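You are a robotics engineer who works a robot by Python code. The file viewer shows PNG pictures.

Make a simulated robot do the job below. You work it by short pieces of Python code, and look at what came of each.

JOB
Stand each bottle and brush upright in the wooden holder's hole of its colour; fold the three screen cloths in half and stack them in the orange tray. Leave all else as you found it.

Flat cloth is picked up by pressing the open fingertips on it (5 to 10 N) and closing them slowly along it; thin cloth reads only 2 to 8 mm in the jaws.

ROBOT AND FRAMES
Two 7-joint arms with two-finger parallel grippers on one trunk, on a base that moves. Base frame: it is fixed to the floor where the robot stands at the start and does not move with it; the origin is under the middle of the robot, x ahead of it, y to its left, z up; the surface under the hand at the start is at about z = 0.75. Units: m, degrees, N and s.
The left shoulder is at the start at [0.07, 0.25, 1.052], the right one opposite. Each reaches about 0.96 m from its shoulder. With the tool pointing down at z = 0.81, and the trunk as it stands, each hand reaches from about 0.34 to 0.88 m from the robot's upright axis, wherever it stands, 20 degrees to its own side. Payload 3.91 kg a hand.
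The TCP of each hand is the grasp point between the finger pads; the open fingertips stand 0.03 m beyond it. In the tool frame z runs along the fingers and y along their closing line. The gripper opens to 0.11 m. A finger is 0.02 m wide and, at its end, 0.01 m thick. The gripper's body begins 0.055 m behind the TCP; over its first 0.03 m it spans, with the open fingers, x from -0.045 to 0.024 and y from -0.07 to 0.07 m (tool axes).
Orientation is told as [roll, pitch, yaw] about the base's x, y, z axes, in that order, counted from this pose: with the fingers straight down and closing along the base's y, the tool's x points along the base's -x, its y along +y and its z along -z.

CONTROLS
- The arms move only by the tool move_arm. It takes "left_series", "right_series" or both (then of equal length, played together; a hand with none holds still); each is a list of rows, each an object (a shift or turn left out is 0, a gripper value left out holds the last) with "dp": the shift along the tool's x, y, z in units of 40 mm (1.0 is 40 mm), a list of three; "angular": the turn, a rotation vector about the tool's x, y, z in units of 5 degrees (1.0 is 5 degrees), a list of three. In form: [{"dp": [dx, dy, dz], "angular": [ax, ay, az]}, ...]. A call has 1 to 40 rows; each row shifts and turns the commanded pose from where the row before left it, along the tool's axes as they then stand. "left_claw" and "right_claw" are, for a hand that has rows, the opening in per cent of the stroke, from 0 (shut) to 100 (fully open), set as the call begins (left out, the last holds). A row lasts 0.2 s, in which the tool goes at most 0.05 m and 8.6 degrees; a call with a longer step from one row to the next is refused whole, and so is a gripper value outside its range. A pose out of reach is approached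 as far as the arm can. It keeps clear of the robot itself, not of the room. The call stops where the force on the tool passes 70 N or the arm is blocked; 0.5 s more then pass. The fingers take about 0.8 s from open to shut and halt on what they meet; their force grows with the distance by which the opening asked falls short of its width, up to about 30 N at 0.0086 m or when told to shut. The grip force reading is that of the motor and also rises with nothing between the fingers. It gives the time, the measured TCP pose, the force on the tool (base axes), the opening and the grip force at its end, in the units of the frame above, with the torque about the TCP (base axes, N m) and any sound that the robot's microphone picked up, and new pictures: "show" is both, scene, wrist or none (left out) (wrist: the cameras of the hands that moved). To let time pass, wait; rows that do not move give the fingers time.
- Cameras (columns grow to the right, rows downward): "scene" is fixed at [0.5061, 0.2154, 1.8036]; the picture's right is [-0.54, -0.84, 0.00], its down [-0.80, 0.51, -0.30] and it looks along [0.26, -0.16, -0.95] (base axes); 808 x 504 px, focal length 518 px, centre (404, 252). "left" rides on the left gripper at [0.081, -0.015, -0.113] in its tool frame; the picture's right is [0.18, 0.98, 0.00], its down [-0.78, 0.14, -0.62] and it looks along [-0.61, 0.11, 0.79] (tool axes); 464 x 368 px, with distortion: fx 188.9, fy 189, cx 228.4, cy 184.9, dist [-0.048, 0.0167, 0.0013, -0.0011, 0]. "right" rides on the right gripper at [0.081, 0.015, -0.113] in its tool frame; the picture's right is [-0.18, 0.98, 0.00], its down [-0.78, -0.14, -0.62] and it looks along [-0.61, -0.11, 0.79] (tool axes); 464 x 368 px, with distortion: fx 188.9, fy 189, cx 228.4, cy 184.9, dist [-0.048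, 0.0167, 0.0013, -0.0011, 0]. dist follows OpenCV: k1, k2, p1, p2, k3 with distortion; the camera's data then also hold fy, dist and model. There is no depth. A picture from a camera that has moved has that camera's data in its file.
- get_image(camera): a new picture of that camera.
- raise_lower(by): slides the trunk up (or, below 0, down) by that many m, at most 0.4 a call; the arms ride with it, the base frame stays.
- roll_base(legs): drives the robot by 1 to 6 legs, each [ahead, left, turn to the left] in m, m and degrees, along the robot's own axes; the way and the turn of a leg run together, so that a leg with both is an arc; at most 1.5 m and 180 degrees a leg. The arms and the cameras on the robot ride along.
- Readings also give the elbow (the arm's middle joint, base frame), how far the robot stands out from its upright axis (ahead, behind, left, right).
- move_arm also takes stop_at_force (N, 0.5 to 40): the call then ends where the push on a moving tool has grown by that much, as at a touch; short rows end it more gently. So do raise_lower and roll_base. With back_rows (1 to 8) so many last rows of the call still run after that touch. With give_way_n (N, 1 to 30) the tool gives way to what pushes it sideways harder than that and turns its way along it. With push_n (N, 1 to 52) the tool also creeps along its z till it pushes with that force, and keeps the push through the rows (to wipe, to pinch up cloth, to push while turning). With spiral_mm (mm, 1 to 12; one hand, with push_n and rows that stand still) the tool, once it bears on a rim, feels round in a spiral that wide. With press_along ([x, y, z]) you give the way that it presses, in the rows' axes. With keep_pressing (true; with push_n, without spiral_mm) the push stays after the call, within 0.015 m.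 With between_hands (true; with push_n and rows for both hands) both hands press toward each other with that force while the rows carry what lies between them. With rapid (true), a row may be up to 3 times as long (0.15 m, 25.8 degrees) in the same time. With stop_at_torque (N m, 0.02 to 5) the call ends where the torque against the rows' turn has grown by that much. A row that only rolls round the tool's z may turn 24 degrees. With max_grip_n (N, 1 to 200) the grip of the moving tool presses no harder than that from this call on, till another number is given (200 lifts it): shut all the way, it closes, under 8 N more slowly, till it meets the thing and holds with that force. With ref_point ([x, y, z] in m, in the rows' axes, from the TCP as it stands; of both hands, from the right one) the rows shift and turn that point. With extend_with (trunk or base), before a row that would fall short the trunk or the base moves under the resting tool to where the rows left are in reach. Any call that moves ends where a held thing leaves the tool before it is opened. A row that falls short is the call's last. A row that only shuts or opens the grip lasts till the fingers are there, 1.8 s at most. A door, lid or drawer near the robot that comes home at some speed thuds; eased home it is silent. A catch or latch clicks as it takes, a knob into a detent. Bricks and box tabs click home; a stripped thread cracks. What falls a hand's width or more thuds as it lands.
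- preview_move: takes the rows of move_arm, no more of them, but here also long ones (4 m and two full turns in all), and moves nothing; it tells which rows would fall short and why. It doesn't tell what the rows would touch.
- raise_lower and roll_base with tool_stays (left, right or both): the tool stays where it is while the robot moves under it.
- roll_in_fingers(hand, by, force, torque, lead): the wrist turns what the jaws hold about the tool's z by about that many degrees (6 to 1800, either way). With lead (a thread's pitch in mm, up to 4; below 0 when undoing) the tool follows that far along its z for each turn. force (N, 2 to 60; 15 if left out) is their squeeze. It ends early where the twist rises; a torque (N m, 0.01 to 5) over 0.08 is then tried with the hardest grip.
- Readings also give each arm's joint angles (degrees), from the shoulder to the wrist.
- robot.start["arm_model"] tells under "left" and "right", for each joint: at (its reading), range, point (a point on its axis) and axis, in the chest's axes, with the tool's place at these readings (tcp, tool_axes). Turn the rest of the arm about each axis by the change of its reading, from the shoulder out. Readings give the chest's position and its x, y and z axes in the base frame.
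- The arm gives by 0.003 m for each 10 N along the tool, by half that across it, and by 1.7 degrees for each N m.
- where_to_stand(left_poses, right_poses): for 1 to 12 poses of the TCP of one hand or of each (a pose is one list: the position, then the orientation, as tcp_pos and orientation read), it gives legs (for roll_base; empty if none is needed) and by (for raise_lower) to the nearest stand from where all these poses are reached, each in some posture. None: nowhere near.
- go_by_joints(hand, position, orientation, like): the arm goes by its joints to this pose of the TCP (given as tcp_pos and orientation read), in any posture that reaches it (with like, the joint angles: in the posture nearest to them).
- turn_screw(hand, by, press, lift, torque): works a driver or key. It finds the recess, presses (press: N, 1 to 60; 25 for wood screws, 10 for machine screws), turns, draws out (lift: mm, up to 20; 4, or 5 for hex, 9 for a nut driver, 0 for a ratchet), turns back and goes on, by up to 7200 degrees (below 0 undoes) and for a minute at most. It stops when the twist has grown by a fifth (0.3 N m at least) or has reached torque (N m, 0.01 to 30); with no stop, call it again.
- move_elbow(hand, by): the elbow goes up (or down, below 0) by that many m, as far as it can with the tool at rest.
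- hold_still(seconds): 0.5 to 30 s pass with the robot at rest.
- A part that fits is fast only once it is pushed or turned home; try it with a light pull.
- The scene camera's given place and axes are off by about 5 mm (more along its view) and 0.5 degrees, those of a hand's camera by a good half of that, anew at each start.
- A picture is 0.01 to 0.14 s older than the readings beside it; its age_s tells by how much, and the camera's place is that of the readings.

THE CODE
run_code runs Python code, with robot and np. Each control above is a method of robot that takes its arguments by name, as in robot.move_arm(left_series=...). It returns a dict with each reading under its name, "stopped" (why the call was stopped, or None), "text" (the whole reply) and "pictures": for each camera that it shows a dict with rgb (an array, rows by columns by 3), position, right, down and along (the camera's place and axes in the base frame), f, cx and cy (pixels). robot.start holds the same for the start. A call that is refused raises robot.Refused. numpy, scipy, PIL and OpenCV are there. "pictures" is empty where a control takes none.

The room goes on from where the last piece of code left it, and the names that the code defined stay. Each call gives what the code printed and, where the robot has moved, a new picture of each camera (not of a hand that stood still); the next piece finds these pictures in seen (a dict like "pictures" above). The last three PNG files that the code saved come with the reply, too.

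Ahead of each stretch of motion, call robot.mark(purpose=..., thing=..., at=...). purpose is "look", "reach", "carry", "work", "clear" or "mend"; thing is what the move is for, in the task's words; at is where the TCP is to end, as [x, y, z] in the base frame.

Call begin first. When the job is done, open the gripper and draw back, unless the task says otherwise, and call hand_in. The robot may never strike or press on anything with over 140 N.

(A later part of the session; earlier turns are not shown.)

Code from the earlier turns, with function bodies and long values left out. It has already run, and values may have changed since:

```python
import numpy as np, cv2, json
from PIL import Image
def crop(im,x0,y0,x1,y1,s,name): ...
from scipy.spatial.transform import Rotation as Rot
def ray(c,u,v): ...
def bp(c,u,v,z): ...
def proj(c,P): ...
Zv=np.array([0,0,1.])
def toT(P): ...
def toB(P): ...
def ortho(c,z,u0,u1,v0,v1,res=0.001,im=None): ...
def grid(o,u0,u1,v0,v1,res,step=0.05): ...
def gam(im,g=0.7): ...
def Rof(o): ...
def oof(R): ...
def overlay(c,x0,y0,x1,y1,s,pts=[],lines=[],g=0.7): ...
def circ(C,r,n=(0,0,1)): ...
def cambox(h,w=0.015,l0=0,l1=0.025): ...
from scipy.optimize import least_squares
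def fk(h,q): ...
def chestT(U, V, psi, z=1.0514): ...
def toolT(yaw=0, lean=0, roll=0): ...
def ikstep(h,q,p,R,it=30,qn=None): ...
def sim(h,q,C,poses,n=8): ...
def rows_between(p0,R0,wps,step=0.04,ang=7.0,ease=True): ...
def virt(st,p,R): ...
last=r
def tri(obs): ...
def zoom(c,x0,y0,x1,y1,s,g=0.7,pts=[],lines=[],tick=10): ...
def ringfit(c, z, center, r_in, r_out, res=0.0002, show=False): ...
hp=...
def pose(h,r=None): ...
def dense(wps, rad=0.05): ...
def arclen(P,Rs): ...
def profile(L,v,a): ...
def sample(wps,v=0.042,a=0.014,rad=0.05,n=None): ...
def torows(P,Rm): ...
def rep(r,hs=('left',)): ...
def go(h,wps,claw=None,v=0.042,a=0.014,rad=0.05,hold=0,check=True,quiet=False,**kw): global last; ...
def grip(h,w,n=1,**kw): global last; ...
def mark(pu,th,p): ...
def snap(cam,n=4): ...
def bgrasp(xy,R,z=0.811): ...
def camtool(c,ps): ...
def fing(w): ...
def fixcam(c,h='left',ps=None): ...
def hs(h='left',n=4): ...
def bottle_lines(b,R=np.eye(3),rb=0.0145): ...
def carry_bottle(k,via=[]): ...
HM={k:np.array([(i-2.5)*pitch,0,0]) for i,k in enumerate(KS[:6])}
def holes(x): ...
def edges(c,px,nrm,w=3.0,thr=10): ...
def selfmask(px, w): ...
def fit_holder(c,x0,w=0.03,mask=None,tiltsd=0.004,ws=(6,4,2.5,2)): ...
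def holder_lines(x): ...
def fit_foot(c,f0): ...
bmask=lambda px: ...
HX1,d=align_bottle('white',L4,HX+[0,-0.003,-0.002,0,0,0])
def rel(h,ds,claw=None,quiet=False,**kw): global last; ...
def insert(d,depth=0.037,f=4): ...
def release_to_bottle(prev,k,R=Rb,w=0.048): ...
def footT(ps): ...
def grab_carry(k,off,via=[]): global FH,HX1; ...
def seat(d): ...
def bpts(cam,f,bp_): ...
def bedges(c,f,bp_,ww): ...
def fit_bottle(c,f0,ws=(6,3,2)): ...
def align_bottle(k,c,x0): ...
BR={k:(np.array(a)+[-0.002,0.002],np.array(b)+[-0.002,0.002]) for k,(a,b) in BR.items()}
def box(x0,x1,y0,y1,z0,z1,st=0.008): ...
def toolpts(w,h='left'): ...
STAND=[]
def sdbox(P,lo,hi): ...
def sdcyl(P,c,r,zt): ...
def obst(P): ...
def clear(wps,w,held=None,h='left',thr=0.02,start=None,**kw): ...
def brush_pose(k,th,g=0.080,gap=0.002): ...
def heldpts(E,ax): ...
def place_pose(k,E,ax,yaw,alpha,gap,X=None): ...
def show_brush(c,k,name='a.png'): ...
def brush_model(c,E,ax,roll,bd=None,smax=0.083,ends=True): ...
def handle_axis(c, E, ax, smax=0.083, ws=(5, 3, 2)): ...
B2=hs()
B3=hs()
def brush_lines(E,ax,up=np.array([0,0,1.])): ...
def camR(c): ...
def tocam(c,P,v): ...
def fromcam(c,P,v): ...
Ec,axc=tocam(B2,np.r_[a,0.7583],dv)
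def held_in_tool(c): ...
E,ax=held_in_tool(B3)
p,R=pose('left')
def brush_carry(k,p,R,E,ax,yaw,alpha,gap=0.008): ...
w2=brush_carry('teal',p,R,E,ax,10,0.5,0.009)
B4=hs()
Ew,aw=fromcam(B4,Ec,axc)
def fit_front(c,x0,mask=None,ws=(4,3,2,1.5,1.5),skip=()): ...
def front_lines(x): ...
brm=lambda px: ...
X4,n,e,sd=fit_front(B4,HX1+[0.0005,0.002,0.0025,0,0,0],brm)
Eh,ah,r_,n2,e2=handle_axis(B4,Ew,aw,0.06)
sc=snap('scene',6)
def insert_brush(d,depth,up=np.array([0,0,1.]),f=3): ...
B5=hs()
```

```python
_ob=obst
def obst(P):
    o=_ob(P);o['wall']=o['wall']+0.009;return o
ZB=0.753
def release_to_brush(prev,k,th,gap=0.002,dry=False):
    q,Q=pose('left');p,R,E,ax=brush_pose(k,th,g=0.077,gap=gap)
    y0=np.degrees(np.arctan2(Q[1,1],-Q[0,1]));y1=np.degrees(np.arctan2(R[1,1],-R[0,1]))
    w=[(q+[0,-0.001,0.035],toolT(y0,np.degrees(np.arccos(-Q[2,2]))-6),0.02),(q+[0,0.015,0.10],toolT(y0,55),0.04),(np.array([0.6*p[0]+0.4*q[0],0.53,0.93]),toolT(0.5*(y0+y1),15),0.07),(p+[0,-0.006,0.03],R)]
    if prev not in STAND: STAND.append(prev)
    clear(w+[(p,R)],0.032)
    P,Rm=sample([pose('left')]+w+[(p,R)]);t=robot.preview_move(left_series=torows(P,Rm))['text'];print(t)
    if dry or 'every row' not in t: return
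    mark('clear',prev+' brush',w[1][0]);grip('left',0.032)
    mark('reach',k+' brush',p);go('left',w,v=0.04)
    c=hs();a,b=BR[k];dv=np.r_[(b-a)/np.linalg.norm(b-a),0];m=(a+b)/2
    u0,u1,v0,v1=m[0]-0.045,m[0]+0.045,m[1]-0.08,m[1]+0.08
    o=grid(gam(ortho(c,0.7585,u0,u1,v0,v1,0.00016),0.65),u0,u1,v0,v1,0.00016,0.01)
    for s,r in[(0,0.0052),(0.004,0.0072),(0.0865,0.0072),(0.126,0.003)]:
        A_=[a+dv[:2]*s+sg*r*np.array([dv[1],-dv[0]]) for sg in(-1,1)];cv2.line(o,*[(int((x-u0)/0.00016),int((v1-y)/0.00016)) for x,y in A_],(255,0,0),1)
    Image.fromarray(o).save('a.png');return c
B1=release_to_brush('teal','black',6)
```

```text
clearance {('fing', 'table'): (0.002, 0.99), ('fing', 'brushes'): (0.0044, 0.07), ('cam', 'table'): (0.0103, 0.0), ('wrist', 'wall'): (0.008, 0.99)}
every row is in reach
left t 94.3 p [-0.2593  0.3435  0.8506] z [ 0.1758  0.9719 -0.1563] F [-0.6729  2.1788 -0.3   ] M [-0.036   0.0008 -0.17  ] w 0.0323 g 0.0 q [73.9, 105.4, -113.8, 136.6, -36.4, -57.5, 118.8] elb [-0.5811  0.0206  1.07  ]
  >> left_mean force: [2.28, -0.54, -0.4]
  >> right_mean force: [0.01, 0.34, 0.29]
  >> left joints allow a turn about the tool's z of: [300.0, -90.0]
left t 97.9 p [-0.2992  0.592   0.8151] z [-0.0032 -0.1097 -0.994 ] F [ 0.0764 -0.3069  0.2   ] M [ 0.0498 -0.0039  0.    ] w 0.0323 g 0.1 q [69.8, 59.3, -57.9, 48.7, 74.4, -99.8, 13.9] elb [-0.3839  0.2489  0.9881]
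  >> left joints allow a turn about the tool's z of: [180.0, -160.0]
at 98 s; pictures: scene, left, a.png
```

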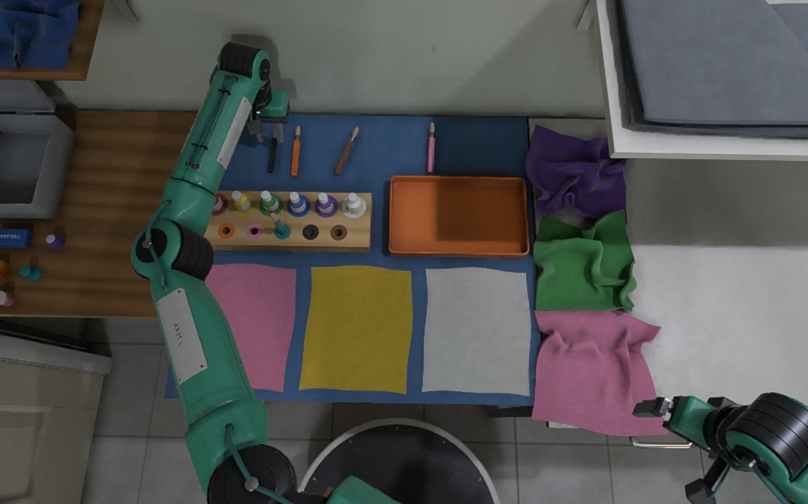

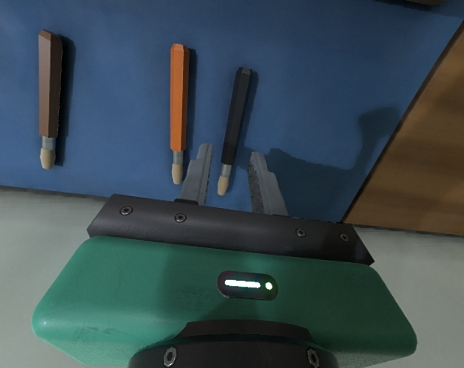

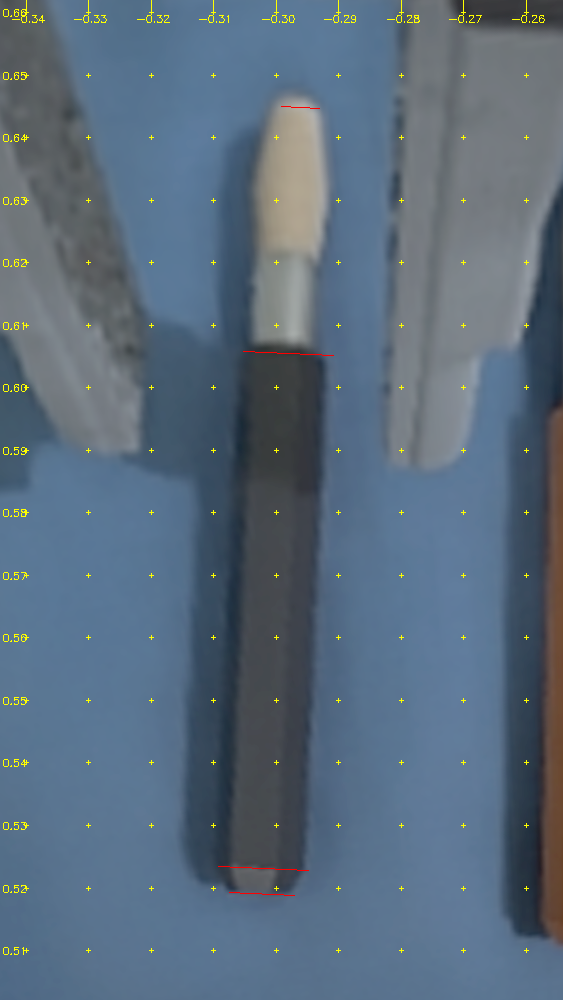

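```python
def along_edges(c,E,ax,up):
    out=[]
    for s0,o in[(0.0,-0.0045),(0.0858,0.0060),(0.1005,0.0048)]:
        sd=np.cross(ax,up);P=np.array([E+ax*s0+up*o+sd*y for y in(-0.0015,0,0.0015)])
        px=proj(c,toB(P));nr=proj(c,toB(P+ax*1e-3))-px;k=np.linalg.norm(nr,axis=1);nr/=k[:,None]
        e,ok=edges(c,px,nr,4.5,3);out.append(np.median(((e-px)*nr).sum(1)/k)*1e-3)
    return np.array(out)
a,b=BR['teal'];dv=np.r_[(b-a)/np.linalg.norm(b-a),0];REF=along_edges(B2,np.r_[a,0.7583],dv,Zv);print('ref',REF,'held',along_edges(B4,*fromcam(B4,Ec,axc),np.array([-0.17,-0.985,0])))
def fit_lying(c,k):
    a,b=BR[k];dv=np.r_[(b-a)/np.linalg.norm(b-a),0];E=np.r_[a,0.7585];cam=toT(c['position'])
    for it in range(3):
        e=along_edges(c,E,dv,Zv)-REF
        # moving the model up by dz changes where a ray meets it
        sl=np.array([((E+dv*s0-cam)@dv)/(cam[2]-E[2]-o) for s0,o in[(0.0,-0.0045),(0.0858,0.006),(0.1005,0.0048)]])
        x=np.linalg.lstsq(np.stack([np.ones(3),sl],1)*np.array([1,1,0.5])[:,None],e*[1,1,0.5],rcond=None)[0]
        E=E+dv*x[0]+Zv*x[1]
    print('lying fit',E,along_edges(c,E,dv,Zv)-REF)
    return E,dv
def grab_brush(k,th,gap=0.002):
    global B2,B3,Ec,axc
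    p,R,E,ax=brush_pose(k,th,g=0.077,gap=gap)
    go('left',[(p,R)],v=0.02,a=0.008)
    B2=hs();Ew,dv=fit_lying(B2,k)
    grip('left',0,max_grip_n=18);B3=hs()
    assert 0.0105<last['left_gripper_width']<0.0155
    Ec,axc=tocam(B2,Ew,dv);print('in tool',held_in_tool(B3))
    Image.fromarray(np.hstack([zoom(c,190,20,290,215,6,0.7,[],brush_lines(*fromcam(c,Ec,axc))) for c in(B2,B3)])).save('a.png')
print(fit_lying(B1,'black'))
grab_brush('black',6)
```

```text
ref [-0.001  -0.0003  0.0016] held [-0.001  -0.0003  0.0005]
lying fit [-0.302   0.5239  0.7477] [-0.      0.0001 -0.0004]
(array([-0.302 ,  0.5239,  0.7477]), array([0.0491, 0.9988, 0.    ]))
left t 99.0 p [-0.2985  0.5991  0.7856] z [-0.0053 -0.1009 -0.9949] F [-0.0616 -0.276  -0.2   ] M [ 0.036  -0.0008 -0.01  ] w 0.0323 g 0.0 q [69.5, 57.9, -61.3, 45.4, 75.9, -95.7, 12.1] elb [-0.3759  0.253   0.9821]
  >> left joints allow a turn about the tool's z of: [180.0, -160.0]
lying fit [-0.3022  0.5198  0.757 ] [-0.      0.0002 -0.0007]
left t 100.4 p [-0.2978  0.5995  0.7863] z [-0.0037 -0.1045 -0.9945] F [-0.1368  1.3346  1.4   ] M [ 0.1158 -0.0331  0.    ] w 0.0133 g 16.9 q [69.6, 57.7, -61.3, 45.1, 75.8, -95.9, 11.9] elb [-0.375   0.2532  0.9819]
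  >> left_mean force: [0.26, 0.14, 0.49]
  >> right_mean force: [0.18, 0.2, 0.25]
  >> left joints allow a turn about the tool's z of: [180.0, -160.0]
in tool (array([ 0.0763, -0.0006,  0.0365]), array([-0.9948,  0.0027, -0.1018]))
at 100 s; pictures: scene, left, a.png
```

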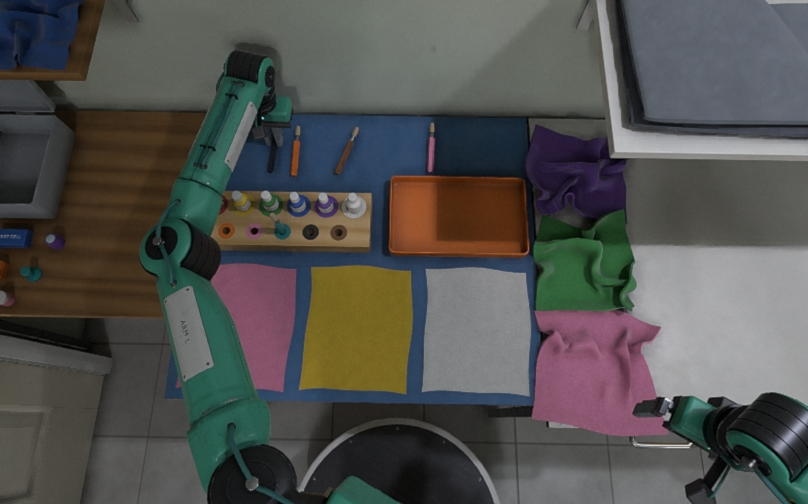

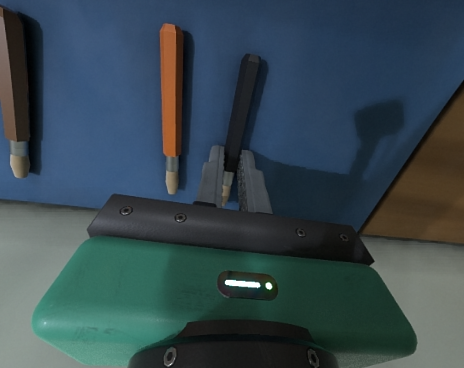

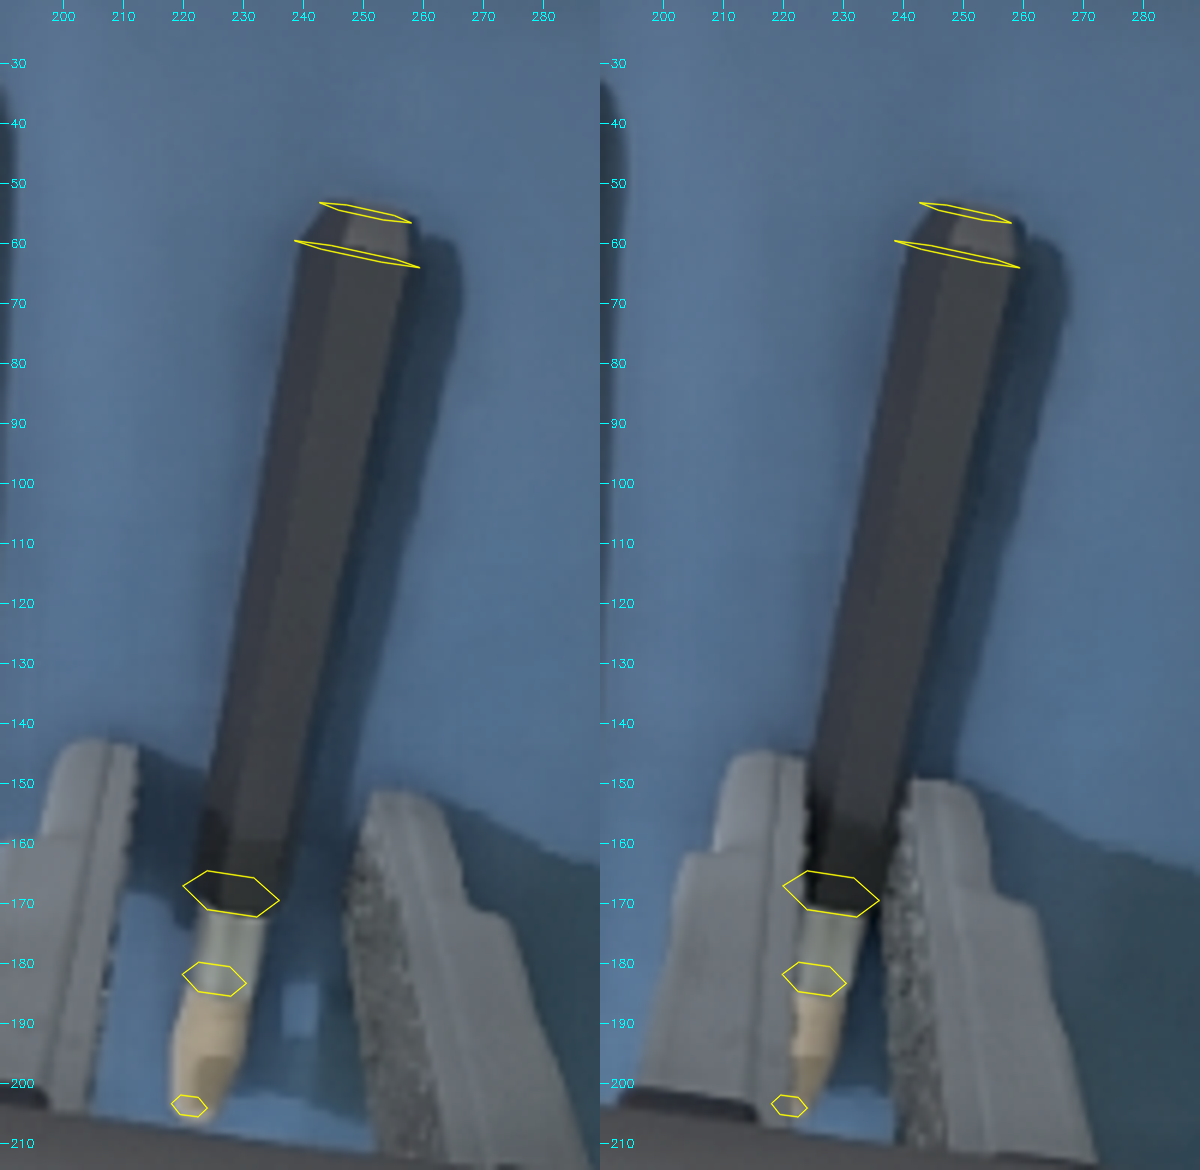

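```python
def fit_lying(c,k,z=0.7585):
    a,b=BR[k];dv=np.r_[(b-a)/np.linalg.norm(b-a),0];E=np.r_[a,z]
    for it in range(2):
        e=along_edges(c,E,dv,Zv)-REF;E=E+dv*np.median(e)
    print('lying fit',E,along_edges(c,E,dv,Zv)-REF);return E,dv
Ec,axc=tocam(B2,*fit_lying(B2,'black'))
def side_fit(c,E,ax):
    E=E.copy()
    for ww in(3,2):
        P,T,v,sd=brush_model(c,E,ax,0,None,0.065)
        px=proj(c,toB(P));tn=proj(c,toB(P+1e-4*T))-px;tn/=np.linalg.norm(tn,axis=1)[:,None];nr=np.stack([-tn[:,1],tn[:,0]],1)
        e,ok=edges(c,px,nr,ww,8)
        s=least_squares(lambda x:((proj(c,toB(brush_model(c,E+x[0]*sd,ax+x[1]*sd,0,[x[2]],0.065)[0]))-e)*nr).sum(1)[ok],[0,0,0.007],loss='soft_l1',f_scale=0.3)
        E=E+s.x[0]*sd;ax=ax+s.x[1]*sd
    return E,ax/np.linalg.norm(ax),s.x[2]
print(side_fit(B4,Ew,aw))
def carry_brush(k,yaw,alpha,gap=0.011):
    global X4,B4
    E,ax=held_in_tool(B3);p,R=pose('left');print('in tool',E,ax)
    w=brush_carry(k,p,R,E,ax,yaw,alpha,gap);q,Q=w[-1];w[-1]=(q+[0,0.0015,0],Q)
    clear(w,0.014,heldpts(E,ax));clear([(q-[0,0,gap+0.02],Q)],0.032,start=(q,Q))
    P,Rm=sample([pose('left')]+w+[(q-[0,0,0.032],Q)],v=0.036);t=robot.preview_move(left_series=torows(P,Rm))['text'];print(t)
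    if 'every row' not in t:return
    mark('carry',k+' brush',q-[0,0,0.03]);go('left',w,v=0.036)
    return measure_brush(k)
def measure_brush(k):
    global X4,B4
    B4=hs();Ew,aw=fromcam(B4,Ec,axc);Eh,ah,r_=side_fit(B4,Ew,aw)
    ey=proj(B4,toB(Eh))[0]
    x,n,e,sd=fit_front(B4,X4,lambda px:(np.abs(px[:,0]-ey[0])<13)&(px[:,1]>ey[1]-3),ws=(6,4,3,2,1.5,1.5))
    d=holes(x)[0]['b_'+k]-Eh;print('holder',x,n,e,sd,'\nbrush',Eh,ah,r_,'slip',along_edges(B4,Eh,ah,-B4['ps'][1][:,2])-REF,'\nd',d)
    zoom(B4,0,0,464,110,4,0.7,[],brush_lines(Eh,ah,-B4['ps'][1][:,2])+front_lines(x)).save('a.png')
    zoom(B4,190,20,320,215,6,0.7,[],brush_lines(Eh,ah,-B4['ps'][1][:,2])+front_lines(x)).save('b.png')
    u,v=np.round(hp['b_'+k]).astype(int);zoom(snap('scene',6),u-25,v-25,u+25,v+15,14,0.6).save('c.png')
    X4=x;return d,ah
res=carry_brush('black',20,1.5)
```

```text
lying fit [-0.3022  0.5192  0.7585] [ 0.0007 -0.     -0.0011]
(array([-0.2551,  0.367 ,  0.7969]), array([0.0098, 0.0057, 0.9999]), np.float64(0.007139666206048567))
in tool [ 0.077  -0.0006  0.035 ] [-0.9948  0.0027 -0.1018]
clearance {('fing', 'table'): (0.0024, 0.0), ('fing', 'brushes'): (0.017, 0.94), ('wrist', 'wall'): (0.0071, 0.0), ('held', 'table'): (-0.0006, 0.0), ('held', 'holder'): (0.0101, 0.99), ('held', 'bottles'): (0.0186, 0.52)}
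clearance {('fing', 'brushes'): (0.0093, 0.0), ('cam', 'table'): (0.0054, 0.89)}
every row is in reach
left t 104.5 p [-0.2057  0.3456  0.8813] z [ 0.3374  0.9325 -0.1288] F [-0.7653  1.7647 -0.2   ] M [-0.0583 -0.0015 -0.2   ] w 0.0133 g 17.7 q [63.7, 103.0, -99.2, 138.4, -36.2, -52.1, 118.7] elb [-0.5727  0.0426  1.0811]
  >> left joints allow a turn about the tool's z of: [300.0, -60.0]
holder [-0.2539  0.4282  0.7941  0.0122  0.0056 -0.0148] 283 0.15370830515591877 [0.0001 0.0001 0.0001 0.0008 0.0003 0.0015] 
brush [-0.1979  0.3692  0.8002] [0.0147 0.0241 0.9996] 0.007045088016030221 slip [ 0.0005 -0.001  -0.0019] 
d [ 0.0013 -0.     -0.0071]
at 104 s; pictures: scene, left, a.png, b.png, c.png
```

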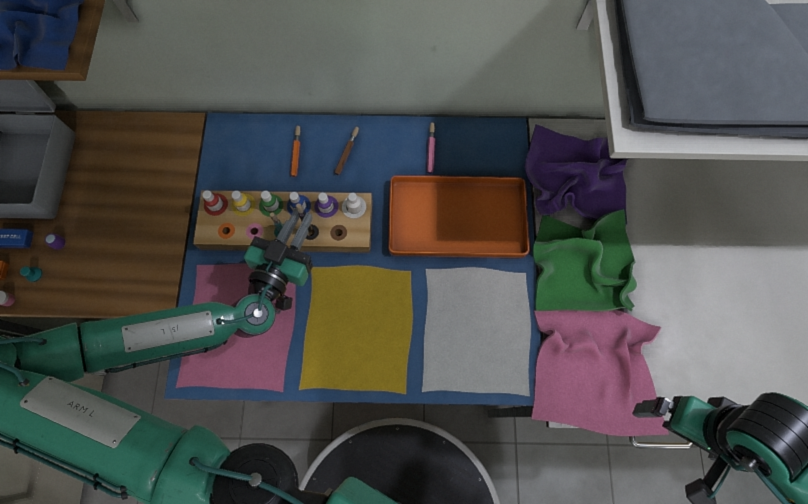

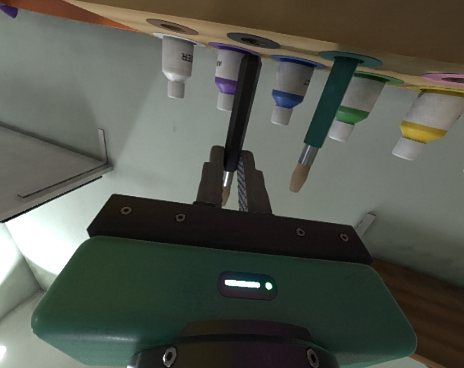

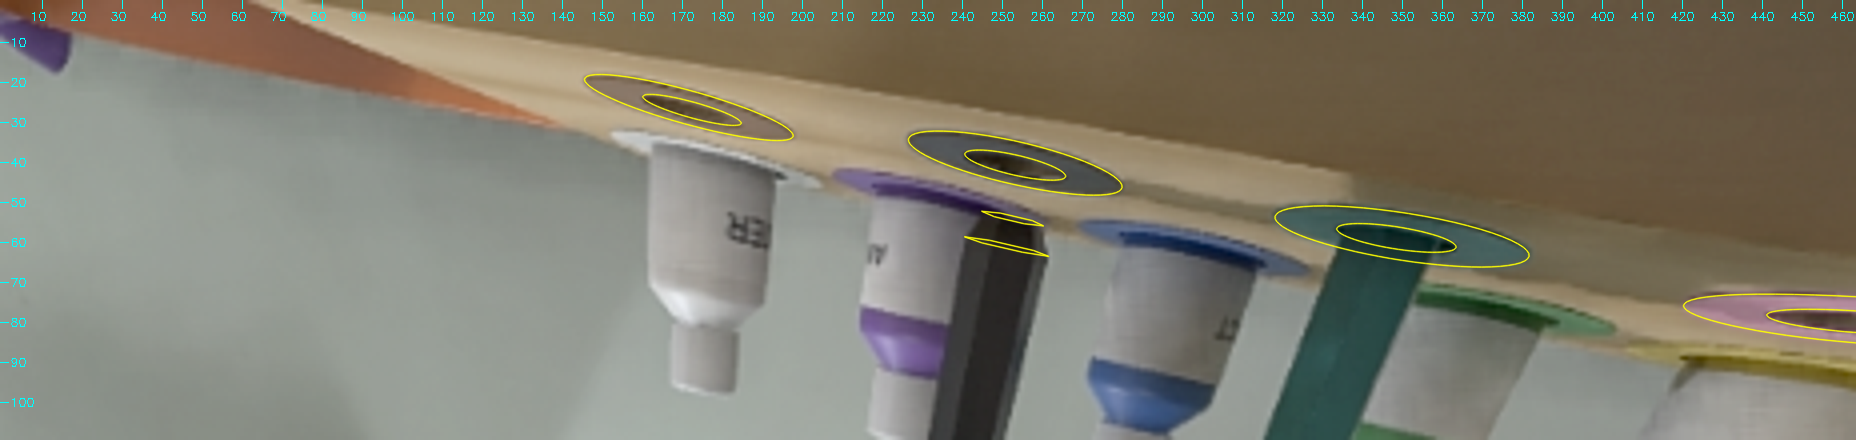

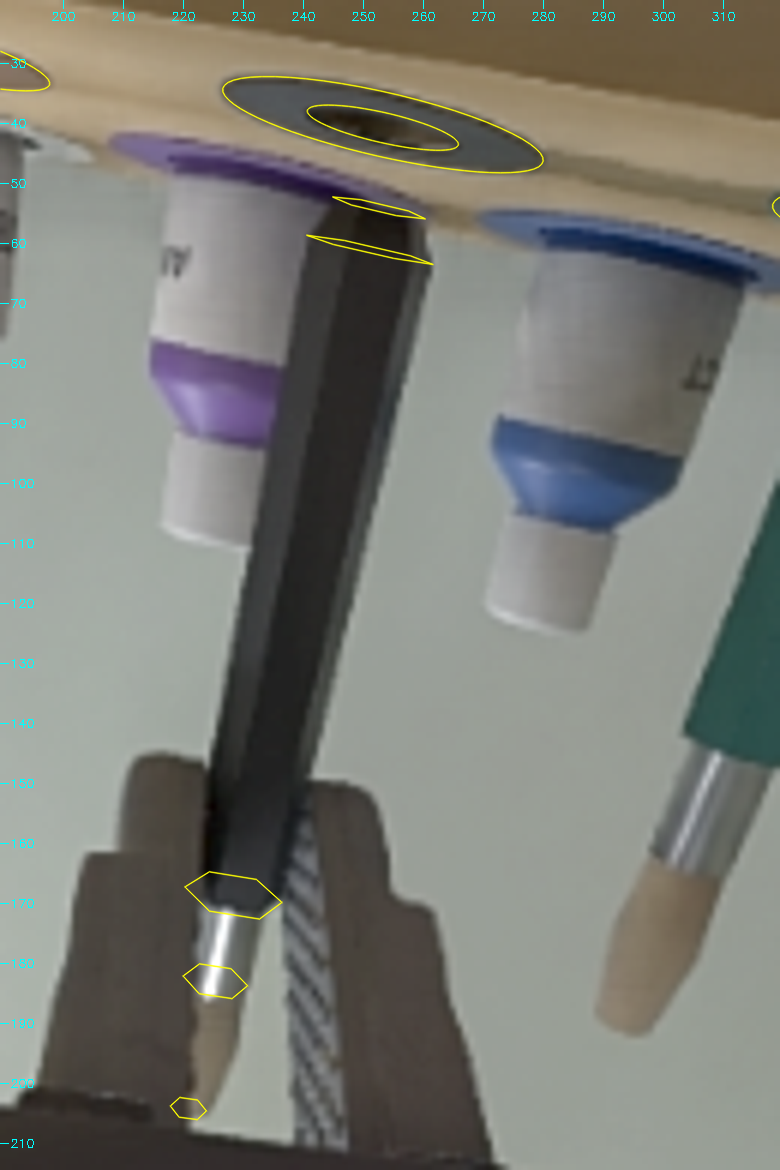

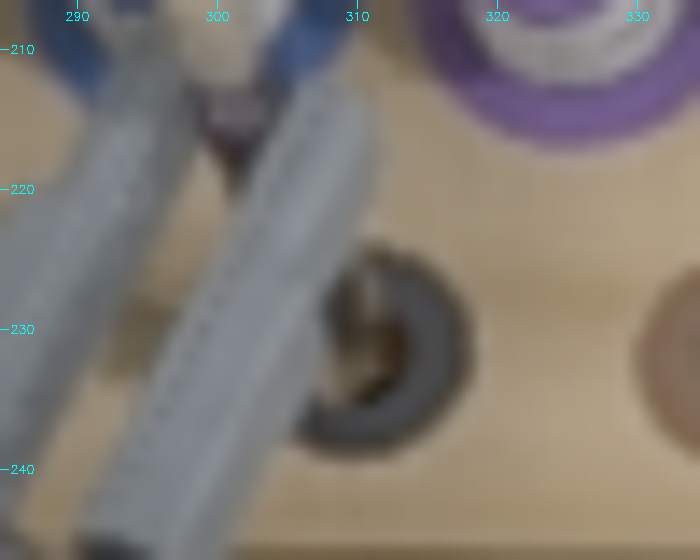

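```python
d,ah=res
dep=insert_brush(d+[0,0.0003,0],0.017,up=np.array([0.008,0.018,1.]))
assert dep>0.013
B1=release_to_brush('black','orange',8)
```

```text
left t 106.4 p [-0.2047  0.3451  0.8574] z [ 0.3373  0.9323 -0.1305] F [-0.5657  2.01   -0.5   ] M [-0.0307 -0.0076 -0.19  ] w 0.0133 g 17.7 q [62.1, 100.5, -101.8, 136.6, -40.4, -54.6, 121.5] elb [-0.5673  0.0566  1.0742]
  >> left joints allow a turn about the tool's z of: [300.0, -50.0]
depth 0.016826057657898796
clearance {('fing', 'table'): (0.002, 0.99), ('fing', 'brushes'): (0.0046, 0.16), ('cam', 'table'): (0.0121, 0.0), ('wrist', 'wall'): (0.0078, 0.99)}
every row is in reach
left t 107.0 p [-0.2046  0.3451  0.8571] z [ 0.3392  0.9328 -0.1219] F [-1.095   1.9108 -0.4   ] M [-0.0253 -0.0161 -0.25  ] w 0.0323 g 0.1 q [62.0, 100.3, -102.0, 136.5, -41.1, -55.0, 121.8] elb [-0.5669  0.0578  1.0741]
  >> left_mean force: [2.11, -0.34, -0.34]
  >> right_mean force: [0.02, 0.32, 0.28]
  >> left joints allow a turn about the tool's z of: [300.0, -50.0]
left t 110.8 p [-0.248   0.5849  0.8161] z [-0.0044 -0.1426 -0.9898] F [-0.1996 -0.2452  0.1   ] M [ 0.0299 -0.0284  0.01  ] w 0.0323 g 0.0 q [68.5, 55.6, -54.3, 51.2, 72.4, -103.4, 20.4] elb [-0.3629  0.2574  0.9758]
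  >> left joints allow a turn about the tool's z of: [190.0, -150.0]
at 111 s; pictures: scene, left, a.png
```

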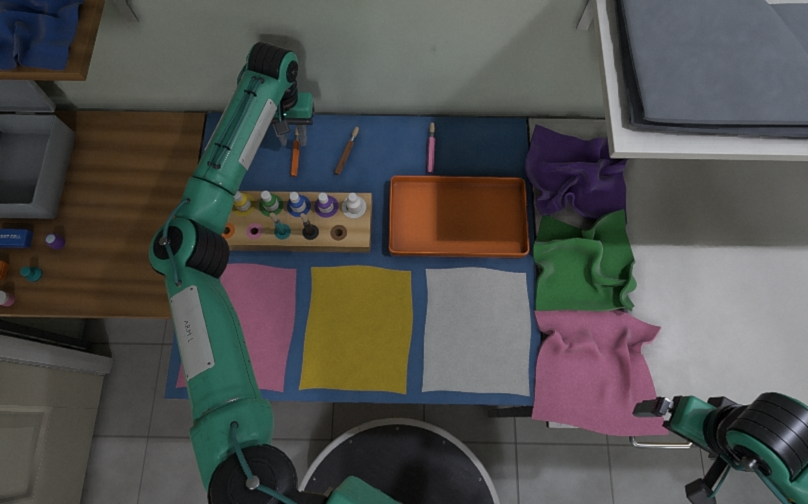

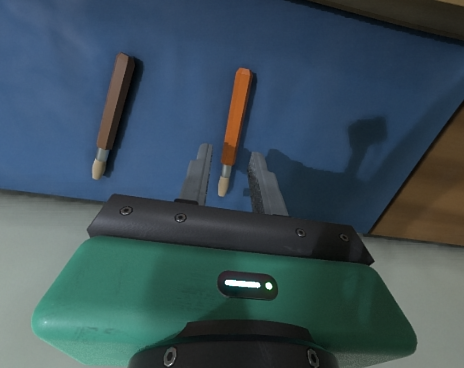

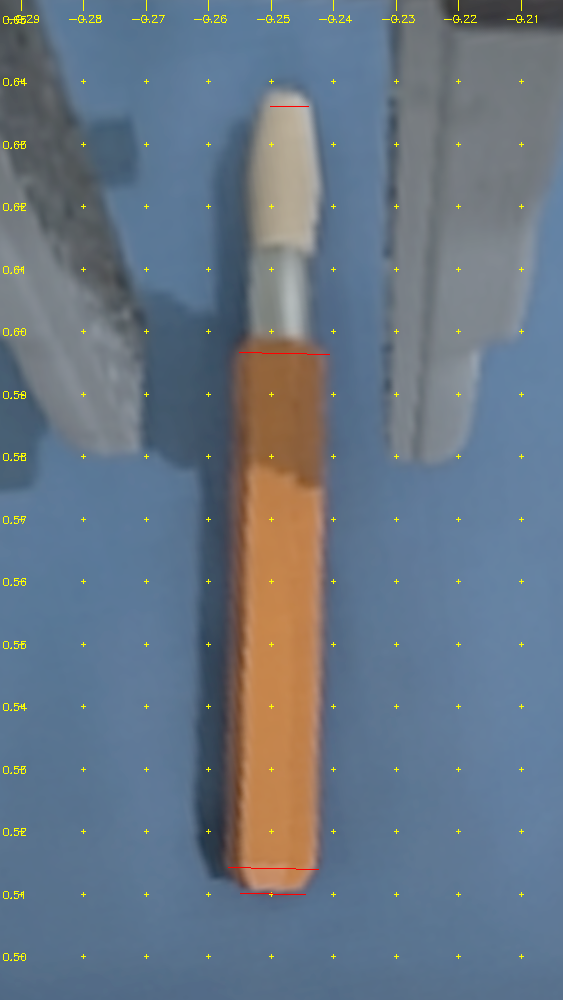

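```python
BRN=B1
BR['orange']=(np.array([-0.2497,0.5107]),np.array([-0.2475,0.6367]))
def fit_lying(c,k,z=0.759):
    a,b=BR[k];dv=np.r_[(b-a)/np.linalg.norm(b-a),0];E=np.r_[a,z]
    for it in range(2):
        e=along_edges(c,E,dv,Zv)-REF;E=E+dv*np.median(e)
    print('lying fit',E,along_edges(c,E,dv,Zv)-REF);return E,dv
grab_brush('orange',8)
res=carry_brush('orange',-6,0.7)
```

```text
left t 111.9 p [-0.248   0.5912  0.7858] z [-0.0027 -0.1409 -0.99  ] F [ 0.1904 -1.4191  1.5   ] M [ 0.0046 -0.0445 -0.02  ] w 0.0323 g 0.5 q [66.9, 53.8, -54.4, 47.6, 71.5, -100.3, 18.4] elb [-0.3526  0.2593  0.9661]
  >> left joints allow a turn about the tool's z of: [190.0, -150.0]
lying fit [-0.2497  0.5111  0.759 ] [-0.     -0.0002  0.0012]
left t 113.1 p [-0.248   0.592   0.7857] z [-0.0012 -0.1409 -0.99  ] F [ 0.252 -1.143  1.   ] M [ 0.0721 -0.0016  0.    ] w 0.0133 g 18.4 q [66.9, 53.8, -54.4, 47.4, 71.5, -100.3, 18.3] elb [-0.3526  0.2593  0.9661]
  >> left_mean force: [-0.82, 0.53, 1.22]
  >> right_mean force: [0.23, 0.45, 0.24]
  >> left joints allow a turn about the tool's z of: [190.0, -150.0]
in tool (array([0.0758, 0.0002, 0.0378]), array([-0.99  ,  0.0024, -0.1408]))
in tool [0.0758 0.0002 0.0378] [-0.99    0.0024 -0.1408]
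clearance {('fing', 'table'): (0.0016, 0.0), ('wrist', 'wall'): (0.0062, 0.0), ('held', 'table'): (-0.0005, 0.0), ('held', 'holder'): (0.0111, 0.99), ('held', 'bottles'): (0.0185, 0.51)}
clearance {('cam', 'table'): (0.0096, 0.89)}
every row is in reach
left t 117.2 p [-0.3685  0.3448  0.8827] z [-0.1052  0.9826 -0.153 ] F [-0.1664  2.5005 -0.2   ] M [-0.0637  0.007  -0.01  ] w 0.0133 g 17.7 q [73.6, 116.9, -108.4, 135.8, -26.9, -58.6, 117.6] elb [-0.5956 -0.054   1.092 ]
  >> left joints allow a turn about the tool's z of: [360.0, -120.0]
holder [-0.2553  0.4296  0.8019  0.1255 -0.0096 -0.0149] 100 0.3325305348797692 [0.0001 0.0003 0.0001 0.002  0.0009 0.0018] 
brush [-0.3722  0.3709  0.802 ] [0.0062 0.0138 0.9999] 0.007129503667624605 slip [-0.0007 -0.0012 -0.0021] 
d [-0.0003  0.0027 -0.0084]
at 117 s; pictures: scene, left, a.png, b.png, c.png
```

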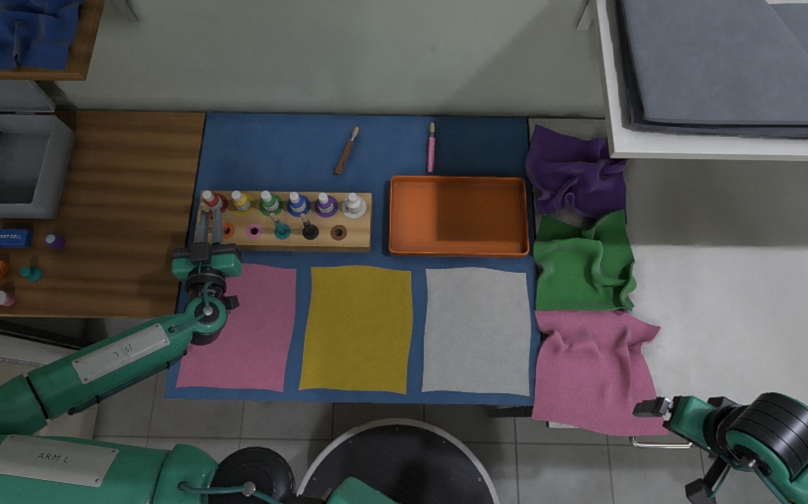

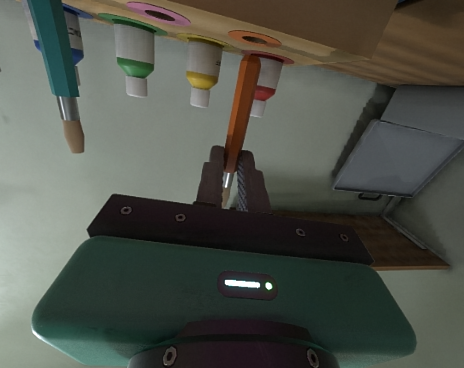

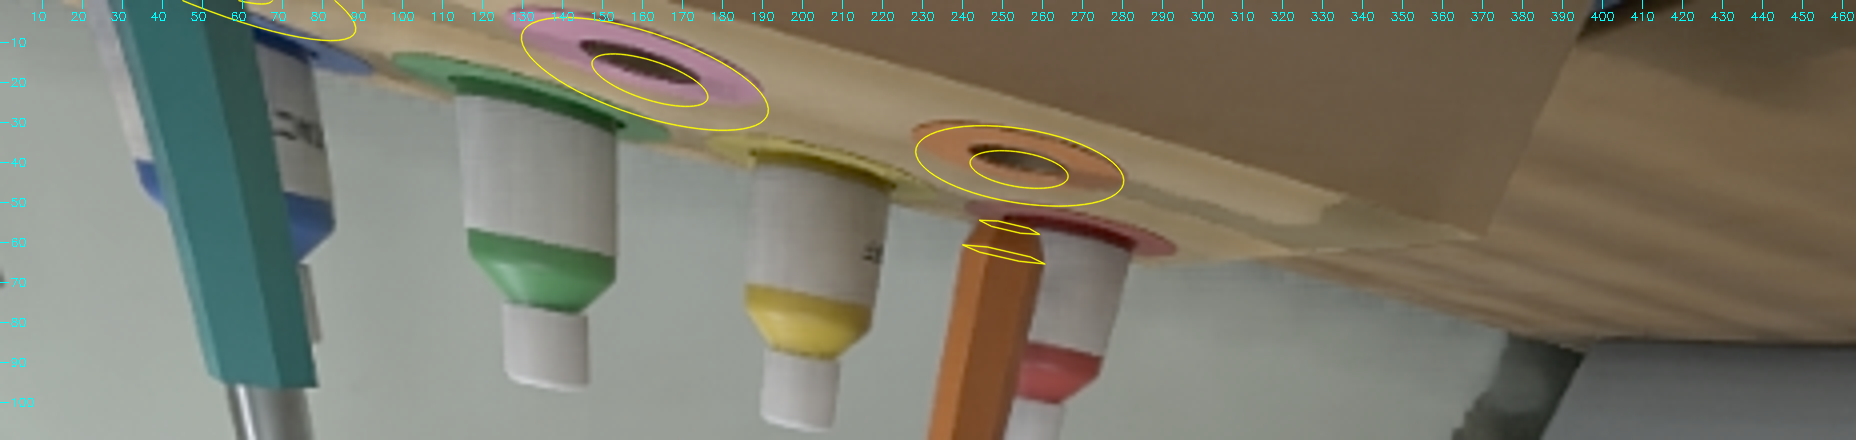

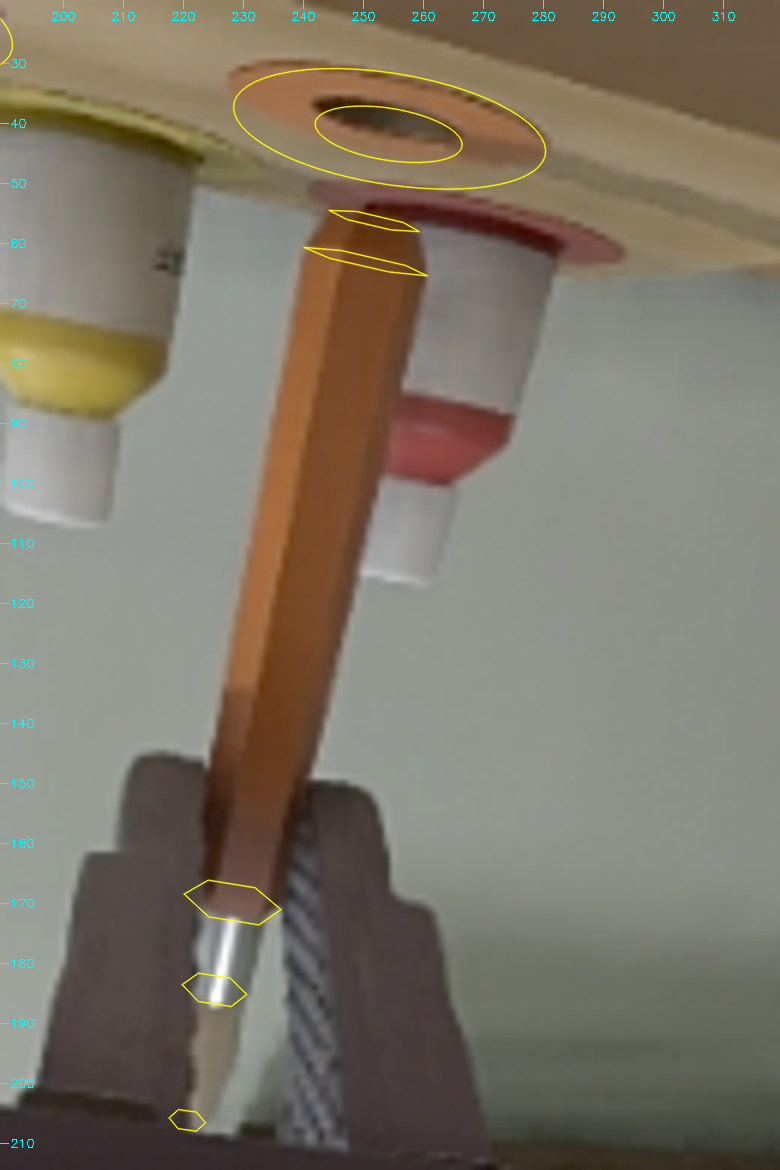

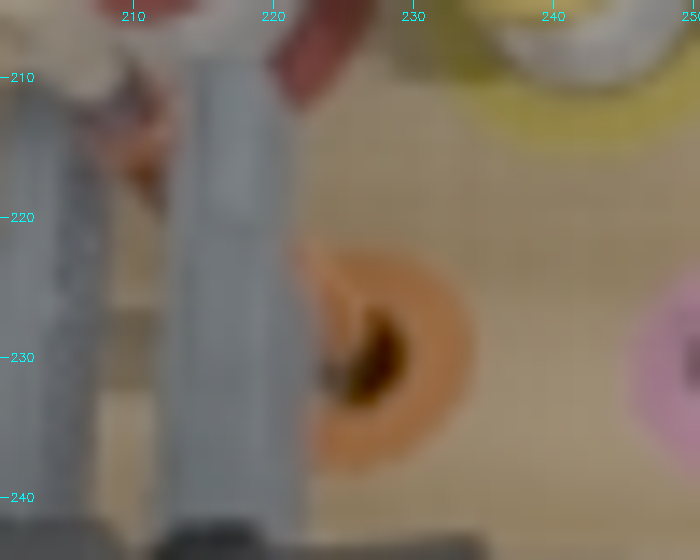

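```python
def fit_front(c,x0,mask=None,ws=(3,2,1.5,1.5),skip=(),psd=0.002):
    th=np.linspace(0,2*np.pi,90,endpoint=False);x=np.array(x0,float);M=[];Tn=[]
    for k,v in HM.items():
        if not k.startswith('b_') or k in skip: continue
        for t in th: M.append(v+0.0173*np.array([np.cos(t),np.sin(t),0]));Tn.append([-np.sin(t),np.cos(t),0])
    M=np.array(M);Tn=np.array(Tn)
    W=lambda x,M:toB(x[:3]+M@Rot.from_rotvec(x[3:]).as_matrix().T)
    im=c['rgb'].astype(np.float32)+6;cc=dict(c);cc['rgb']=np.dstack([300*im/im.sum(2,keepdims=True),0.2*im.mean(2)])
    x00=x.copy()
    def geo(x,ww):
        Pw=W(x,M);px=proj(c,Pw);tn=proj(c,W(x,M+1e-4*Tn))-px;tn/=np.linalg.norm(tn,axis=1)[:,None];nr=np.stack([-tn[:,1],tn[:,0]],1)
        e,ok=edges(cc,px,nr,ww,4);d=Pw-c['position'];ok&=(d@c['along'])>0.5*np.linalg.norm(d,axis=1)
        if mask is not None: ok&=~mask(px)
        return px,nr,e,ok
    best=max(((geo(x+[du,dv_,dz,0,0,0],1.5)[3].sum(),du,dv_,dz) for du in(-0.001,0,0.001) for dv_ in(-0.002,0,0.002) for dz in np.arange(-0.004,0.0041,0.0007)))
    x[:3]+=best[1:]
    for ww in ws:
        px,nr,e,ok=geo(x,ww)
        f=lambda x:np.r_[((proj(c,W(x,M[ok]))-e[ok])*nr[ok]).sum(1),(x[3:]-x00[3:])/psd]
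        s=least_squares(f,x,loss='soft_l1',f_scale=0.3,x_scale=[1,1,1,5,5,5]);x=s.x
    cov=np.linalg.inv(s.jac.T@s.jac)*0.3**2
    return x,ok.sum(),np.median(np.abs(s.fun)),np.sqrt(np.diag(cov))
XF=np.array([-0.254,0.4282,0.7935,0.012,0.005,-0.0135])
def measure_brush(k):
    global X4,B4
    B4=hs();Ew,aw=fromcam(B4,Ec,axc);Eh,ah,r_=side_fit(B4,Ew,aw)
    ey=proj(B4,toB(Eh))[0]
    x,n,e,sd=fit_front(B4,XF,lambda px:(np.abs(px[:,0]-ey[0])<13)&(px[:,1]>ey[1]-3))
    d=holes(x)[0]['b_'+k]-Eh;print('holder',x,n,e,sd,'\nbrush',Eh,ah,r_,'slip',along_edges(B4,Eh,ah,-B4['ps'][1][:,2])-REF,'\nd',d)
    zoom(B4,0,0,464,110,4,0.7,[],brush_lines(Eh,ah,-B4['ps'][1][:,2])+front_lines(x)).save('a.png')
    zoom(B4,190,20,320,215,6,0.7,[],brush_lines(Eh,ah,-B4['ps'][1][:,2])+front_lines(x)).save('b.png')
    u,v=np.round(hp['b_'+k]).astype(int);zoom(snap('scene',6),u-25,v-25,u+25,v+15,14,0.6).save('c.png')
    X4=x;return d,ah
res=measure_brush('orange')
```

```text
holder [-0.2543  0.4268  0.7935  0.0129 -0.0008 -0.0131] 162 0.15637196384501179 [0.0001 0.0002 0.0001 0.001  0.0006 0.0008] 
brush [-0.3722  0.3709  0.802 ] [0.006  0.0138 0.9999] 0.007129081288812832 slip [-0.0007 -0.0012 -0.002 ] 
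d [ 0.0007 -0.0008 -0.0093]
at 117 s; pictures: a.png, b.png, c.png
```

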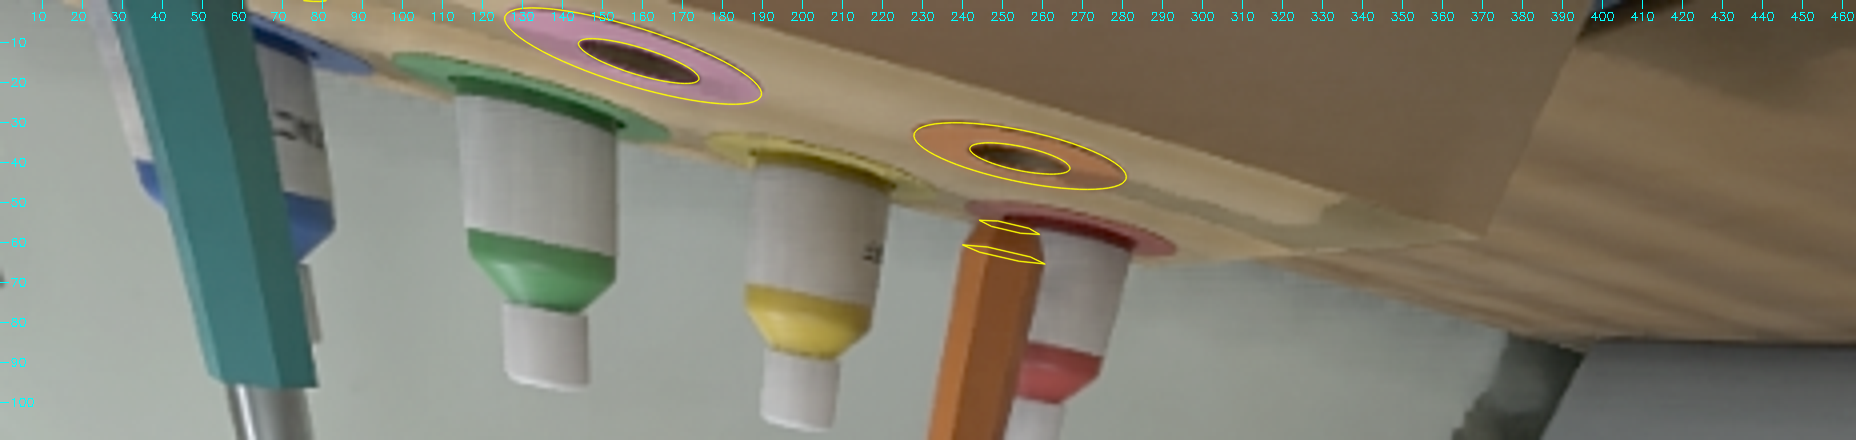

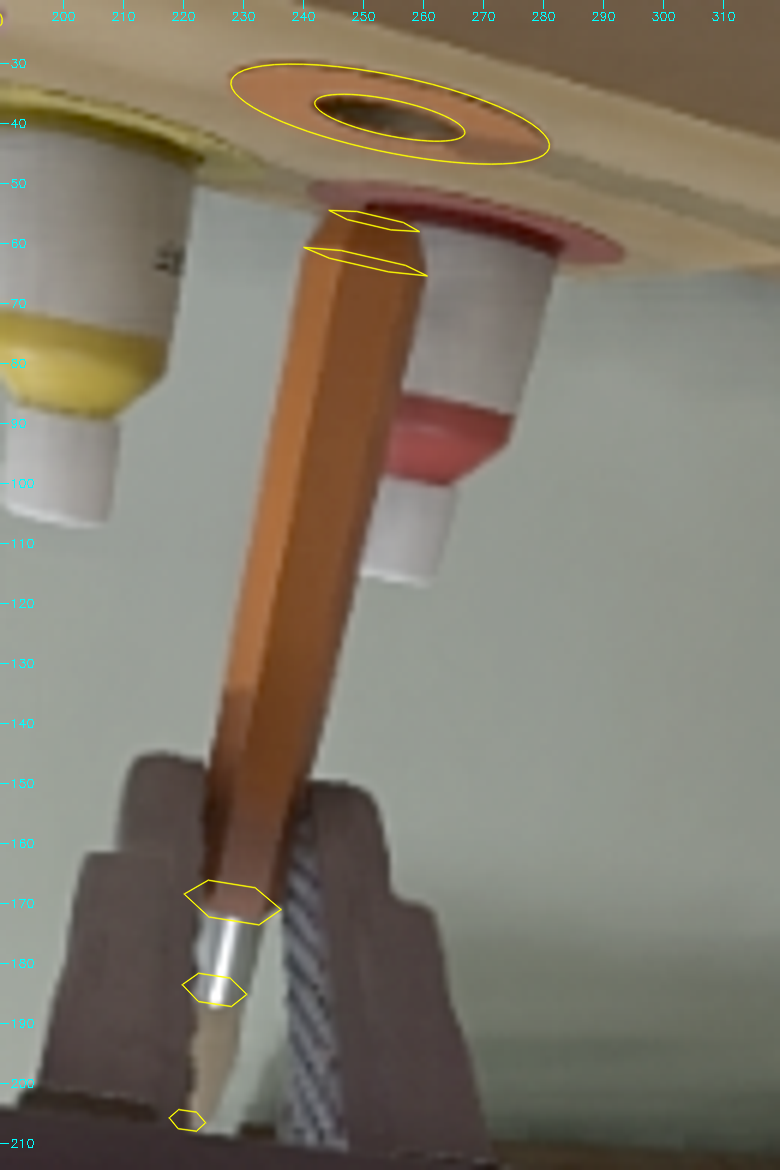

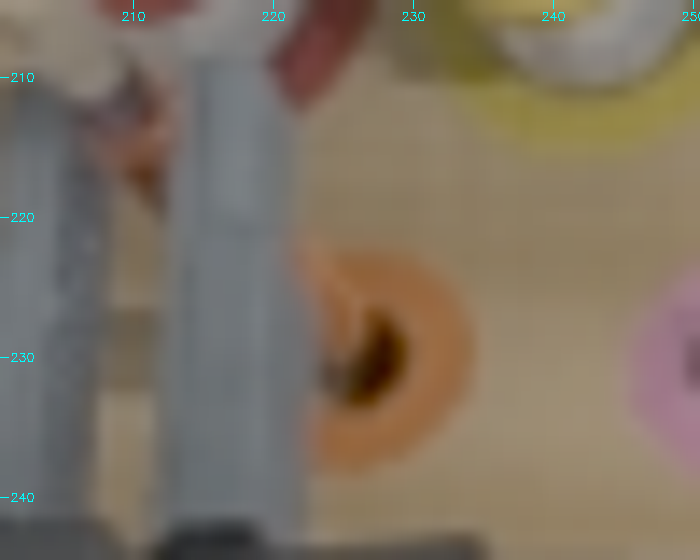

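```python
d,ah=res
dep=insert_brush(d+[0,0.0002,0],0.021,up=np.array([0.003,0.012,1.]))
assert dep>0.016
B1=release_to_brush('orange','brown',7.5,gap=0.0025)
```

```text
left t 119.5 p [-0.3686  0.3444  0.8525] z [-0.1053  0.9826 -0.153 ] F [-0.4732  2.4241 -0.1   ] M [-0.0775  0.01   -0.05  ] w 0.0133 g 18.1 q [73.4, 113.8, -113.5, 133.6, -31.9, -61.4, 121.8] elb [-0.5934 -0.0347  1.0851]
  >> left joints allow a turn about the tool's z of: [360.0, -110.0]
depth 0.020870520160821804
clearance {('fing', 'table'): (0.0025, 0.99), ('fing', 'brushes'): (0.0046, 0.17), ('body', 'wall'): (0.0097, 0.99), ('cam', 'table'): (0.0103, 0.0), ('wrist', 'wall'): (0.0064, 0.99)}
every row is in reach
left t 120.0 p [-0.3676  0.3449  0.8523] z [-0.1053  0.9823 -0.1547] F [-0.7493  2.4857  0.1   ] M [-0.0805 -0.0038 -0.09  ] w 0.0323 g 0.1 q [73.4, 113.7, -113.4, 133.7, -31.7, -61.5, 121.7] elb [-0.5932 -0.0334  1.0849]
  >> left_mean force: [2.5, -0.77, 0.08]
  >> right_mean force: [0.22, 0.18, 0.18]
  >> left joints allow a turn about the tool's z of: [360.0, -110.0]
left t 123.7 p [-0.1242  0.5859  0.817 ] z [-0.0444 -0.1209 -0.9917] F [-0.4221 -0.268  -0.2   ] M [ 0.0344 -0.0729  0.01  ] w 0.0323 g 0.1 q [69.1, 43.8, -50.0, 51.3, 63.7, -106.3, 11.0] elb [-0.2867  0.2785  0.958 ]
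  >> left joints allow a turn about the tool's z of: [180.0, -170.0]
at 124 s; pictures: scene, left, a.png
```

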